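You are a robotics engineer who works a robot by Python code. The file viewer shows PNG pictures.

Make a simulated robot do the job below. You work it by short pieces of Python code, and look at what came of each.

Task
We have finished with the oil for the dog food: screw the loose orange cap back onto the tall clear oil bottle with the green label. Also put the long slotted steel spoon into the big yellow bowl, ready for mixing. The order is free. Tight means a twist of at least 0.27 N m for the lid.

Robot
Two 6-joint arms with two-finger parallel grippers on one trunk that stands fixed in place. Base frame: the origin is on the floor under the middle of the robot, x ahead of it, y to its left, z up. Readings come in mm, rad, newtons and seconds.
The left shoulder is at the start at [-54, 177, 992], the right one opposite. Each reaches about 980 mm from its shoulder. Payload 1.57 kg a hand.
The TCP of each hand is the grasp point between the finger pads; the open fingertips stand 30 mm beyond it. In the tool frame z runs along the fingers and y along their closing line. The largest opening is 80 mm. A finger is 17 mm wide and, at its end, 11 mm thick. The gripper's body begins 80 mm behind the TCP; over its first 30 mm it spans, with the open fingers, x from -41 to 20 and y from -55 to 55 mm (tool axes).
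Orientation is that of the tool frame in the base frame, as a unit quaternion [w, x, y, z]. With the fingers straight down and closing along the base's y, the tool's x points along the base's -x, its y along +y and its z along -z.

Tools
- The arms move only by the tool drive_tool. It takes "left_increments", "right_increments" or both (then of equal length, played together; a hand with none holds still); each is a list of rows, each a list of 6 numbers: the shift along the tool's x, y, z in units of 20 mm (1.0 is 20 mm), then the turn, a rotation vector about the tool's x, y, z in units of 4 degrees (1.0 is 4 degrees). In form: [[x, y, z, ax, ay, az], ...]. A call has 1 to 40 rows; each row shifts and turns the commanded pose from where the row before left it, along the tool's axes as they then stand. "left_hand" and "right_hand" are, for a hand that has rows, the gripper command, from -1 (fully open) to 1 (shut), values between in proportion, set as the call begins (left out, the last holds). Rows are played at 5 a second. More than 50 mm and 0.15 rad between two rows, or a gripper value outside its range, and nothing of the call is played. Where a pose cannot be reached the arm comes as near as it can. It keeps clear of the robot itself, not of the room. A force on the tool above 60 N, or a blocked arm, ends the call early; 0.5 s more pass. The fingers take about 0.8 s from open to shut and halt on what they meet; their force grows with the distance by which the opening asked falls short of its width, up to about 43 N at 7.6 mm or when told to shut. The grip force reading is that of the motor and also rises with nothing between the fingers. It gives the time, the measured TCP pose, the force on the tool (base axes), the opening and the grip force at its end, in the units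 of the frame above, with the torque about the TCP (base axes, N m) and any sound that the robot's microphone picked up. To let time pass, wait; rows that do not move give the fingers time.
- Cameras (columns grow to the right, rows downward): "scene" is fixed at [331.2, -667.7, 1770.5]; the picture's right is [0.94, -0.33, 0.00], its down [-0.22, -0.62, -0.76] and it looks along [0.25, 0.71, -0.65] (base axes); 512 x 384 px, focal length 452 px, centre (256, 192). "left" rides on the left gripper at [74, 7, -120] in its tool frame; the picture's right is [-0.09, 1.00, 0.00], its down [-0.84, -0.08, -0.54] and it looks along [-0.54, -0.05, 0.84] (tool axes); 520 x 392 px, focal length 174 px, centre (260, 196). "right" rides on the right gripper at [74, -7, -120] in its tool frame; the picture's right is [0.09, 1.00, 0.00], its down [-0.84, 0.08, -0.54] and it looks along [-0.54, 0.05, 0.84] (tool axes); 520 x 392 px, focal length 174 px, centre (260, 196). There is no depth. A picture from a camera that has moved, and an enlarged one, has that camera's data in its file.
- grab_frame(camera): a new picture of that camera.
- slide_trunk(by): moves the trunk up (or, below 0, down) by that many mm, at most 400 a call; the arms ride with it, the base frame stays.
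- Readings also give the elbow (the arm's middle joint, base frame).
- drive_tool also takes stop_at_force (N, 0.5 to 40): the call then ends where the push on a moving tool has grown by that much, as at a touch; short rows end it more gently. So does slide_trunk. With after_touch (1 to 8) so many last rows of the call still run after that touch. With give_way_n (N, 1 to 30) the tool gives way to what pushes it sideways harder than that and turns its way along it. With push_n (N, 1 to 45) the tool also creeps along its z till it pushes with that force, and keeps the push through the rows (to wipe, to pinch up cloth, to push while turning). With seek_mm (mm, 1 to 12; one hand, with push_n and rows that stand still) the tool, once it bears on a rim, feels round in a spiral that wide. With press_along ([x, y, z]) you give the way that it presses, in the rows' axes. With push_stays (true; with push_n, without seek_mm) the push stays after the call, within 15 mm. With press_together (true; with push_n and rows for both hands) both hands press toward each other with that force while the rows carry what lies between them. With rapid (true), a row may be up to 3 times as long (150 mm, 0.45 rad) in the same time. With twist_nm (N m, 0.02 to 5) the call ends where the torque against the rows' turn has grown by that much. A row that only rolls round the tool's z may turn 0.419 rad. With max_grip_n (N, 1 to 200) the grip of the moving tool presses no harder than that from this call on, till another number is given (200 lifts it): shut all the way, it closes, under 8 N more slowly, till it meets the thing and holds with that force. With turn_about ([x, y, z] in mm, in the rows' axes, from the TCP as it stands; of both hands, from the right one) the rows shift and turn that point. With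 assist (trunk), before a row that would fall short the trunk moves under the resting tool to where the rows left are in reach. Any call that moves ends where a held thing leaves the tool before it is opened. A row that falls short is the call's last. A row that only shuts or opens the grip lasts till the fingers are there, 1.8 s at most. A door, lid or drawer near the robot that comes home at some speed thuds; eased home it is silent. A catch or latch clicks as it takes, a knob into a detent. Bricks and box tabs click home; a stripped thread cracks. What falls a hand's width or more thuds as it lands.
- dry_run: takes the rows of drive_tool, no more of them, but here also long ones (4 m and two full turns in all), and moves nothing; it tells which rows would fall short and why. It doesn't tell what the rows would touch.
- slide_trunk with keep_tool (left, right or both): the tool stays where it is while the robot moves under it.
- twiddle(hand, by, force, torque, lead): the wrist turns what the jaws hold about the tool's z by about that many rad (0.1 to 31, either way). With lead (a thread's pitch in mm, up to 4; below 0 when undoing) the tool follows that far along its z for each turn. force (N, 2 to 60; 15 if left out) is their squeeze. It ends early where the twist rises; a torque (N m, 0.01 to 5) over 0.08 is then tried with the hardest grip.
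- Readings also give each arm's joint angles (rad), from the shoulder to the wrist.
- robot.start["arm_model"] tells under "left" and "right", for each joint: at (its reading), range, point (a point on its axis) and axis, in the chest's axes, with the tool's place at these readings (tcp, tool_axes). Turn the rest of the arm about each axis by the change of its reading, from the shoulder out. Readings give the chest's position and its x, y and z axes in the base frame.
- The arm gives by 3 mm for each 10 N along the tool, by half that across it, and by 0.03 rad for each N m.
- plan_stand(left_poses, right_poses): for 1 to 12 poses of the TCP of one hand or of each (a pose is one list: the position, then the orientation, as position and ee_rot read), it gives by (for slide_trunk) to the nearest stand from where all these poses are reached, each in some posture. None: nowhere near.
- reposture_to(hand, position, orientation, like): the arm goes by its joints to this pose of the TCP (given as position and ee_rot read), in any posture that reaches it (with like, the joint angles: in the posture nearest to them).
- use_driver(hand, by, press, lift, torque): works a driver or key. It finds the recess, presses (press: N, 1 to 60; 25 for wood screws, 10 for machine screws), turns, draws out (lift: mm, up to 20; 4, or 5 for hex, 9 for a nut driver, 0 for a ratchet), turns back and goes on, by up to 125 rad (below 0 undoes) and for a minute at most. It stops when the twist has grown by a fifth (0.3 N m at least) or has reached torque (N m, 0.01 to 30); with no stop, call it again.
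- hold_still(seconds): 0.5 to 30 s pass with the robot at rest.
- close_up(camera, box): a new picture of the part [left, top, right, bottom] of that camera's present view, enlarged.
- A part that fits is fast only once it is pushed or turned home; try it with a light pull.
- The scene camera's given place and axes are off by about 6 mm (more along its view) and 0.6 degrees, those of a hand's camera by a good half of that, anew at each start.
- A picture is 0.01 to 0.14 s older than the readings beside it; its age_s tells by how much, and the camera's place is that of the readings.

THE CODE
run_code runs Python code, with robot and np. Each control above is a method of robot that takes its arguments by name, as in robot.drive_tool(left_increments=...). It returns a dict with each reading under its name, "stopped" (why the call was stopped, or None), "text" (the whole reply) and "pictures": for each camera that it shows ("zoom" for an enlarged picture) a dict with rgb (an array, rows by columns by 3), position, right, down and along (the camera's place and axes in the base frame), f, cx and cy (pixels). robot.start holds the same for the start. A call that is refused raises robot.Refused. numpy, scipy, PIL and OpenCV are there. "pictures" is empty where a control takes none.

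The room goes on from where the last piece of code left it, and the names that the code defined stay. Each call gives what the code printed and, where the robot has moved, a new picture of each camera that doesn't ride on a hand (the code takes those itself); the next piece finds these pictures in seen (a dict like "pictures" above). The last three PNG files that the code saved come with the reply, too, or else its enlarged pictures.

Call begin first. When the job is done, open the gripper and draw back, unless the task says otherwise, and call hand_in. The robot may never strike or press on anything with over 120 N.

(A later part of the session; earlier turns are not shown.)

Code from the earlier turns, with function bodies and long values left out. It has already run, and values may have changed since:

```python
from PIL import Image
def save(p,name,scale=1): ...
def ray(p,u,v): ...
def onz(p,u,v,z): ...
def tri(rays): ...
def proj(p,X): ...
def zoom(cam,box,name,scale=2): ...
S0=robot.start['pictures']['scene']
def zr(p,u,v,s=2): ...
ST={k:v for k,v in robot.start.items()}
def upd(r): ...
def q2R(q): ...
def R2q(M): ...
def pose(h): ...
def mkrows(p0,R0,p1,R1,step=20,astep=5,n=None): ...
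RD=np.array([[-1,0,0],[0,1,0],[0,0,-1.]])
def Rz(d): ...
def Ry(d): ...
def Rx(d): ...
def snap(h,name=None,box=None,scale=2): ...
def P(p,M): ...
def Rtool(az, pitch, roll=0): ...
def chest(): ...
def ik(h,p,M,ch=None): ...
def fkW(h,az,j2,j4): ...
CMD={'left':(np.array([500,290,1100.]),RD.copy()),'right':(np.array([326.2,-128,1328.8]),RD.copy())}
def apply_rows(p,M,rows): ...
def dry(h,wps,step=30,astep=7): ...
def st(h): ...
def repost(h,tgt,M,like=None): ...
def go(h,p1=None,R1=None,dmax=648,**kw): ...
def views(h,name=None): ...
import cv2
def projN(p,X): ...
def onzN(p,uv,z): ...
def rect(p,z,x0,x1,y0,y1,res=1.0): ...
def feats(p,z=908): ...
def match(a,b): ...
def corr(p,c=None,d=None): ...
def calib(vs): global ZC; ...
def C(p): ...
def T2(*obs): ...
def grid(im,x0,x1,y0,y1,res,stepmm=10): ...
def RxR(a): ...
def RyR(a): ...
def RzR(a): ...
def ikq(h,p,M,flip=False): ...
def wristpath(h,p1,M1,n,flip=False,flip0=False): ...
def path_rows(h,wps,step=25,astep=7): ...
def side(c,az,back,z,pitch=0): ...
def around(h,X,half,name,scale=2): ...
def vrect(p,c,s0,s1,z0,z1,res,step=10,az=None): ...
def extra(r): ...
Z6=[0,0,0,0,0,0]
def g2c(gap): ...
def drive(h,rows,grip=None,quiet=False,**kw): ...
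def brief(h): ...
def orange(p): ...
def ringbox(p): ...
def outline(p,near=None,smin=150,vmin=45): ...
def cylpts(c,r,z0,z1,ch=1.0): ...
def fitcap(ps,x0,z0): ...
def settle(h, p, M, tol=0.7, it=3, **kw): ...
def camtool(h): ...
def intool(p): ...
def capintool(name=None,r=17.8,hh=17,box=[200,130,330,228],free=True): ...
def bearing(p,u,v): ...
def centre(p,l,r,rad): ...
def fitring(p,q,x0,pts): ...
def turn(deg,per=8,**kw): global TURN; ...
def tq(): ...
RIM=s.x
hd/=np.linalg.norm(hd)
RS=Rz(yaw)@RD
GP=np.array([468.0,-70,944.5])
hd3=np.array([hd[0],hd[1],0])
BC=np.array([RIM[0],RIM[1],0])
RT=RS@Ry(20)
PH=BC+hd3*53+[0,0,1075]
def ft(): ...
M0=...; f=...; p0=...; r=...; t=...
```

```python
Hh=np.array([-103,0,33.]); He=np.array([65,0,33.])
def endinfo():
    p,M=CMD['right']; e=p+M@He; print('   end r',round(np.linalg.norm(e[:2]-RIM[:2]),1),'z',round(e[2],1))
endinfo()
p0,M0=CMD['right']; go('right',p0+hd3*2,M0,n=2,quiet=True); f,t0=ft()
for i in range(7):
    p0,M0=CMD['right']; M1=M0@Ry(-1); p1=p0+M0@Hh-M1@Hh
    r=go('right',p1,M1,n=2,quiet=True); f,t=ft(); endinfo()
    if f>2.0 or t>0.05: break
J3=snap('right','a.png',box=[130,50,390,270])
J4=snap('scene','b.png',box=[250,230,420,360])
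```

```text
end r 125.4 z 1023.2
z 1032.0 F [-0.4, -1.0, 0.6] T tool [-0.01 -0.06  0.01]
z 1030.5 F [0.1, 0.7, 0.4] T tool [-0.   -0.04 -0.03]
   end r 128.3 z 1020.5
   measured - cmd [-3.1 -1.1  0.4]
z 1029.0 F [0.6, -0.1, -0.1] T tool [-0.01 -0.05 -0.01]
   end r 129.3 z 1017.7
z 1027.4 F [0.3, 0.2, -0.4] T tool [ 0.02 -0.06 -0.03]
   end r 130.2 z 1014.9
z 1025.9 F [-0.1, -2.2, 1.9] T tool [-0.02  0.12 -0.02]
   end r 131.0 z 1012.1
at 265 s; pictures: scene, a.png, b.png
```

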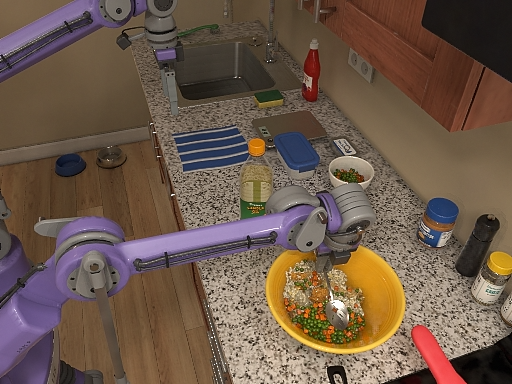

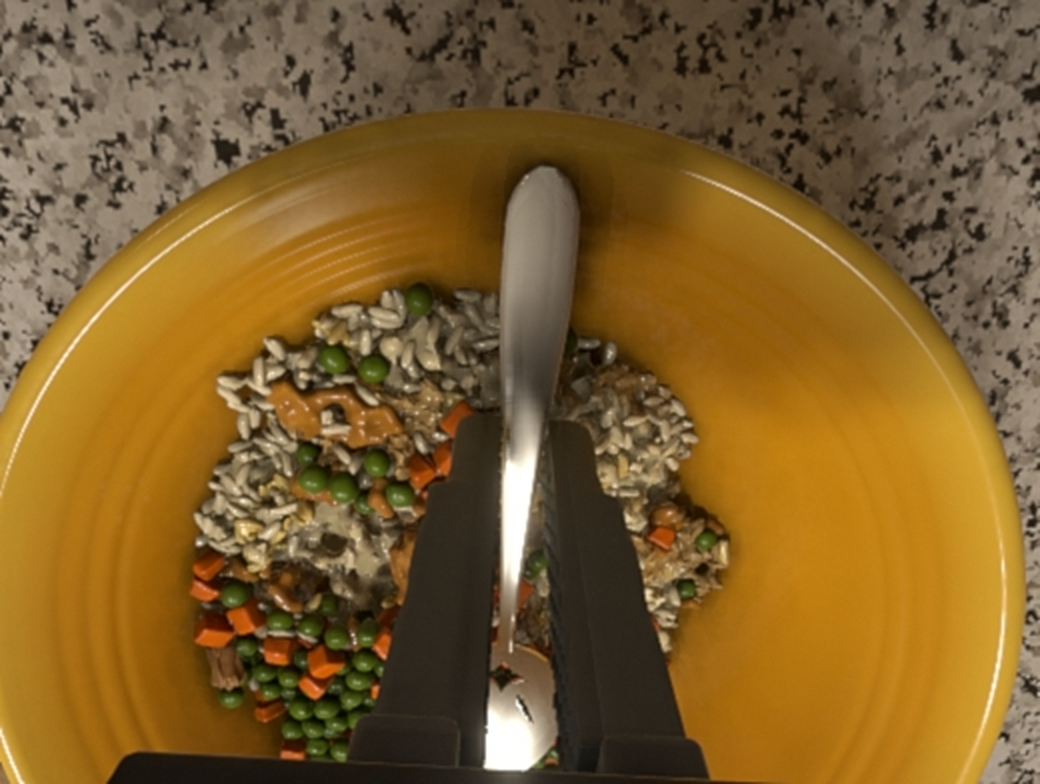

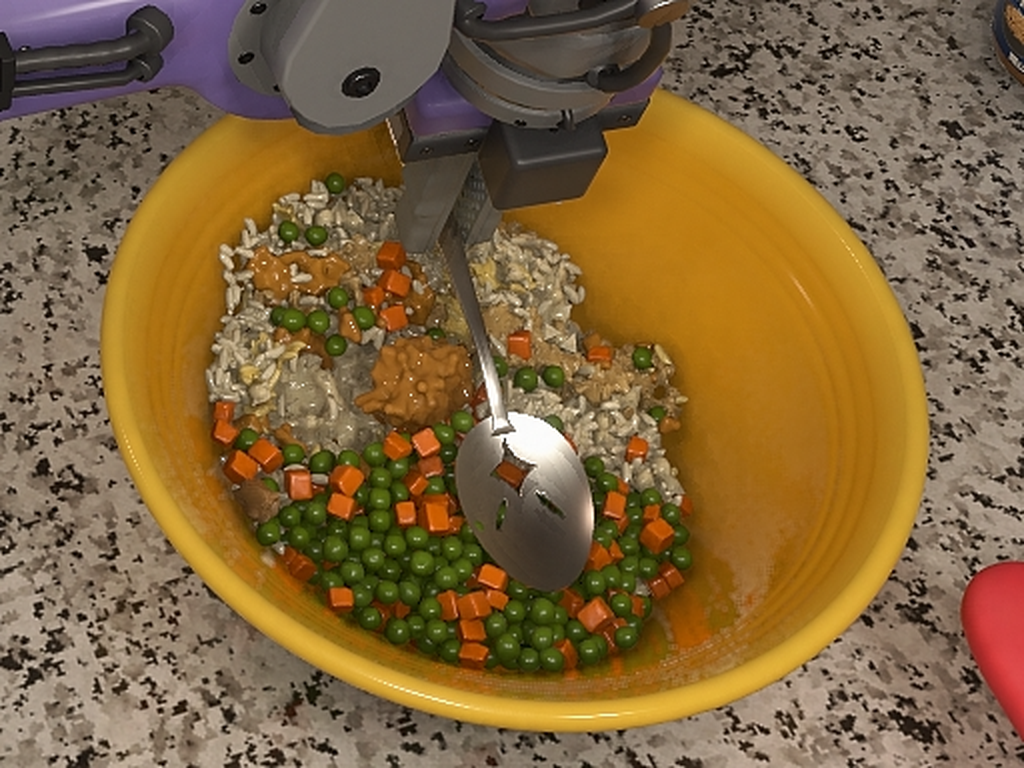

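```python
p0,M0=CMD['right']
go('right',p0+[0,0,0.6],M0,n=1,quiet=True)
drive('right',[Z6]*5,grip=g2c(16))
drive('right',[Z6]*4,grip=g2c(30))
J5=snap('right','a.png',box=[130,50,390,270])
p0,M0=CMD['right']
go('right',p0-M0[:,2]*45,M0,step=5)
go('right',[600,-150,1140],M0,step=12)
upd(robot.hold_still(seconds=1.0))
J6=snap('right','b.png',box=[160,60,420,290])
```

```text
right p [ 672.  -124.5 1026.2] x [0.115 0.956 0.271] z [ 0.032  0.269 -0.963] F [0.4, 0.6, 0.7] T [0.01, 0.03, -0.01] gap 15.5 gf 0.0 q [0.01, 0.827, 0.0, 1.539, 0.274, 1.471, 1.655]
right p [ 672.  -124.5 1026.2] x [0.115 0.956 0.271] z [ 0.032  0.269 -0.963] F [0.1, -0.4, -0.1] T [-0.01, -0.01, -0.03] gap 29.5 gf 0.0 q [0.01, 0.827, 0.0, 1.539, 0.274, 1.471, 1.655]
right p [ 669.6 -136.3 1069.1] x [0.115 0.956 0.271] z [ 0.032  0.269 -0.963] F [0.7, 0.0, 0.4] T [0.03, 0.01, -0.02] gap 29.5 gf 0.0 q [0.028, 0.829, 0.0, 1.4, 0.276, 1.475, 1.639]
right p [ 599.1 -149.6 1140.5] x [0.115 0.956 0.271] z [ 0.032  0.269 -0.963] F [0.8, 0.3, -1.0] T [-0.01, -0.03, 0.0] gap 29.5 gf 0.1 q [0.054, 0.543, 0.0, 1.389, 0.279, 1.482, 1.613]
at 278 s; pictures: scene, a.png, b.png
```

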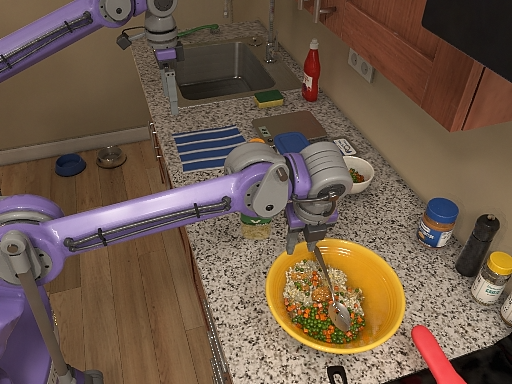

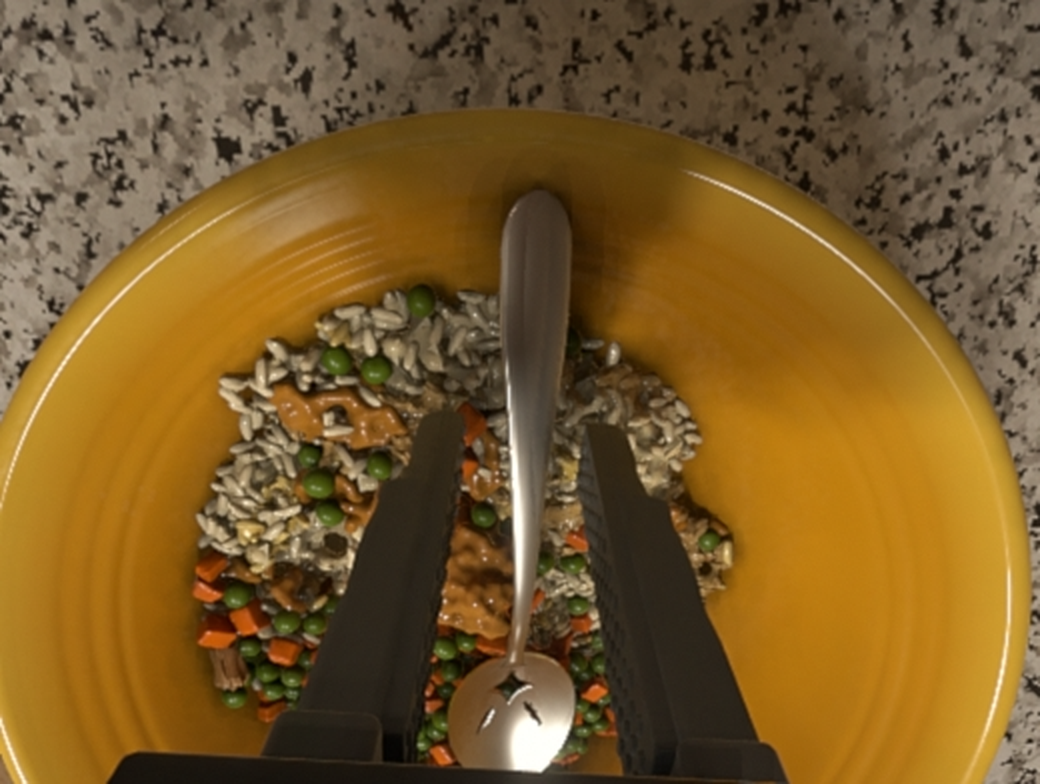

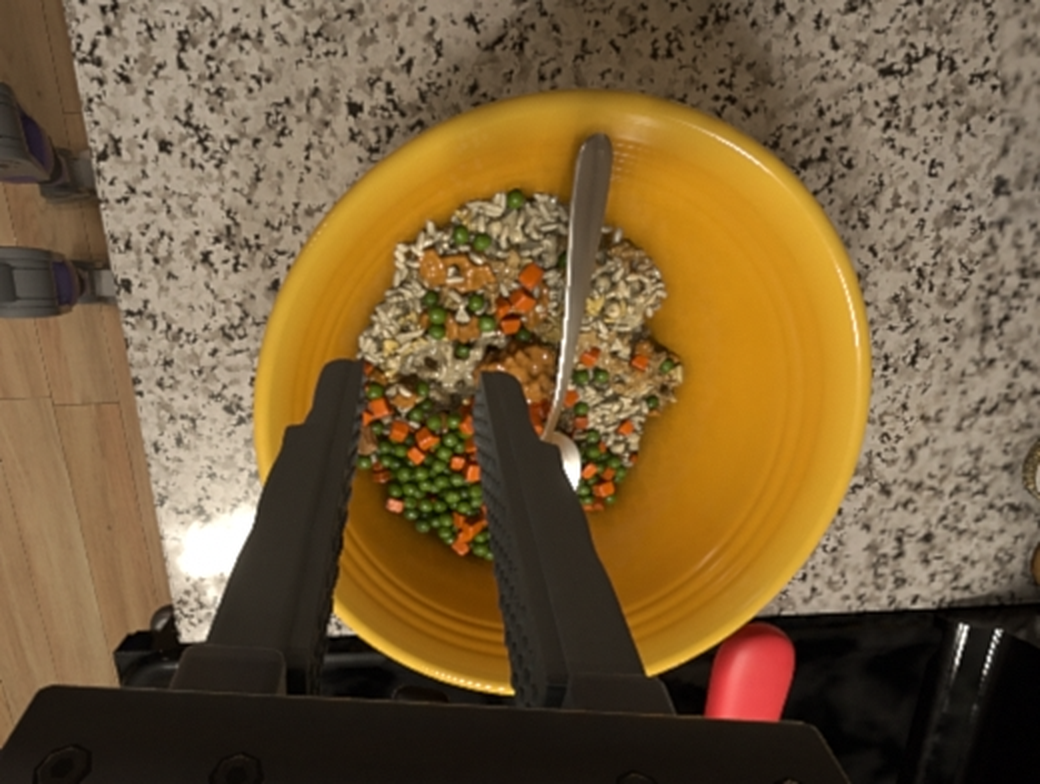

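```python
go('right',[450,-150,1200],RS,step=15,grip=-1,quiet=True)
go('right',[330,-140,1280],RD,step=15,astep=6)
r=upd(robot.hold_still(seconds=4)); extra(r); brief('left')
K0=snap('scene'); 
a=np.asarray(S0['rgb']).astype(float); b=np.asarray(K0['rgb']).astype(float)
d=np.clip(np.abs(cv2.GaussianBlur(a,(3,3),0)-cv2.GaussianBlur(b,(3,3),0))*3,0,255)
Image.fromarray(d.astype(np.uint8)).resize((1024,768)).save('a.png')
K1=snap('scene','b.png',box=[250,230,420,360])
K2=snap('scene','c.png',box=[215,130,300,245])
```

```text
right p [ 330.3 -140.2 1281.5] x [-1.     0.002  0.   ] z [ 0.  0. -1.] F [0.2, -0.1, 0.2] T [-0.01, -0.01, -0.01] gap 80.0 gf 0.2 q [-0.115, -0.19, 0.0, 1.103, -0.007, 1.497, 0.117]
left p [ 445.7  299.9 1239.7] x [-1.    -0.008 -0.006] z [ 0.006  0.002 -1.   ] F [-0.7, -0.4, 0.0] T [-0.01, 0.01, 0.02] gap 79.9 gf 0.1 q [0.274, 0.159, 0.0, 1.22, 0.019, 1.494, -0.267]
at 293 s; pictures: scene, a.png, b.png, c.png
```

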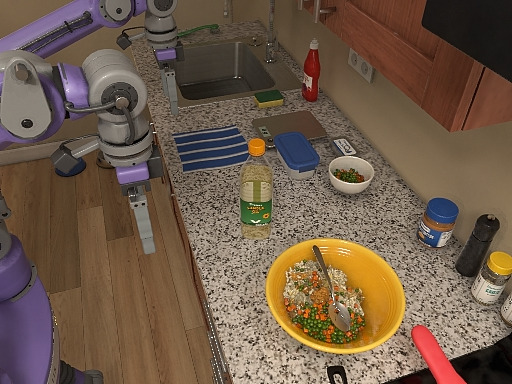

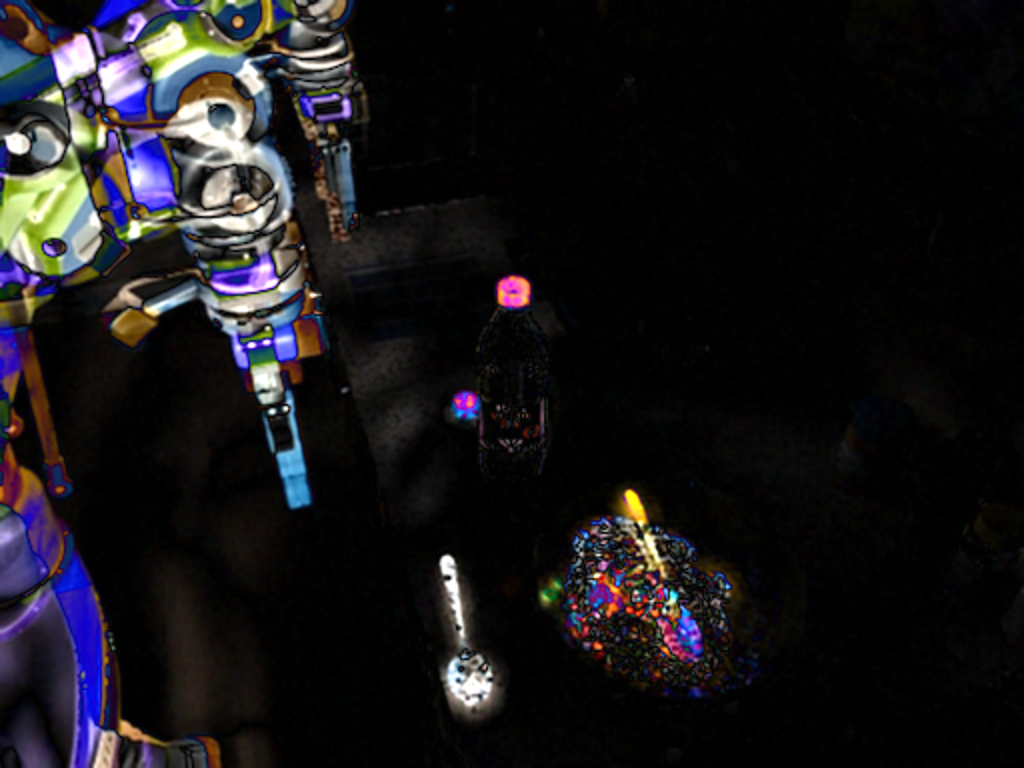

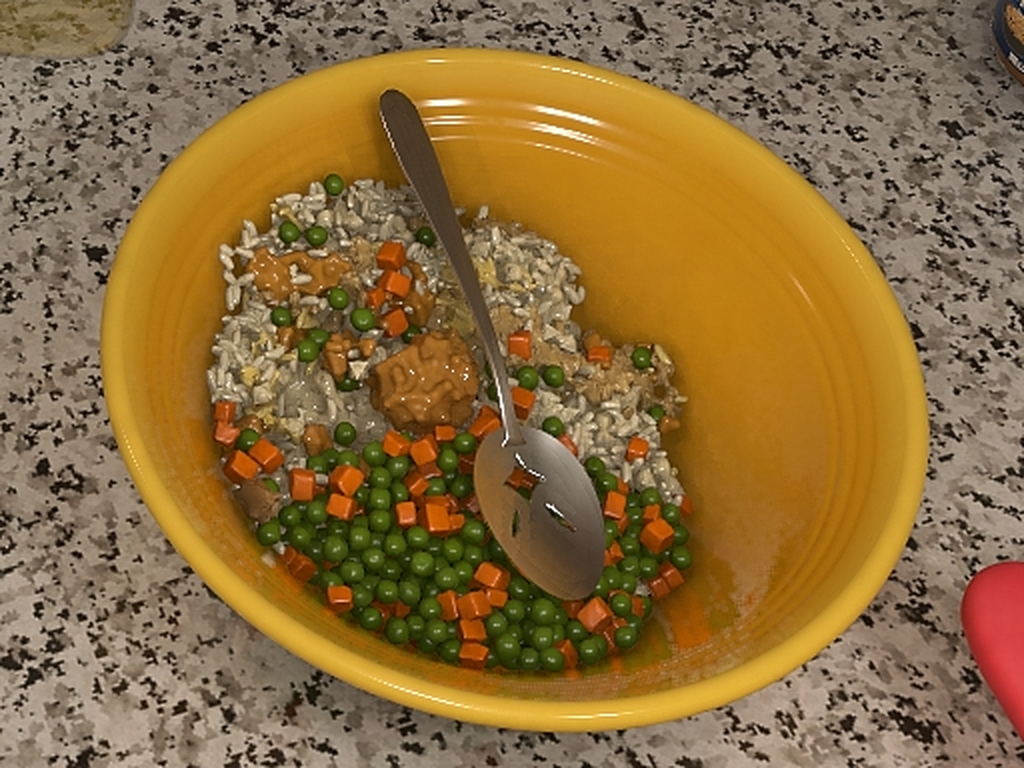

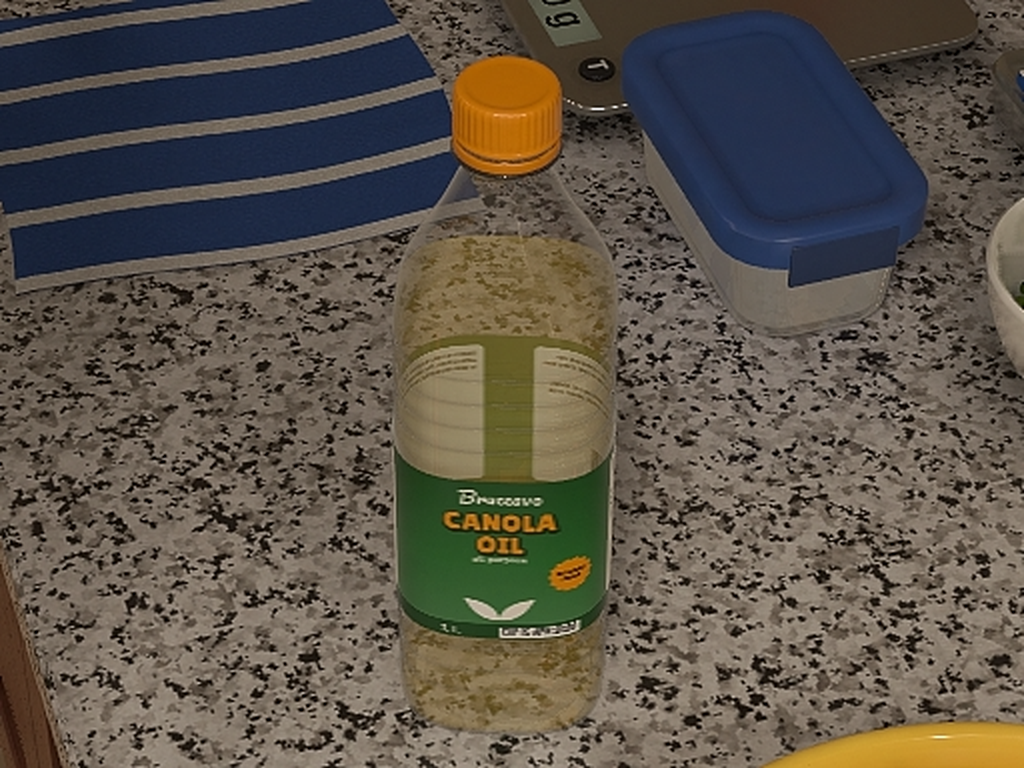

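Request:
hand_in()

```text
Handed in.
```

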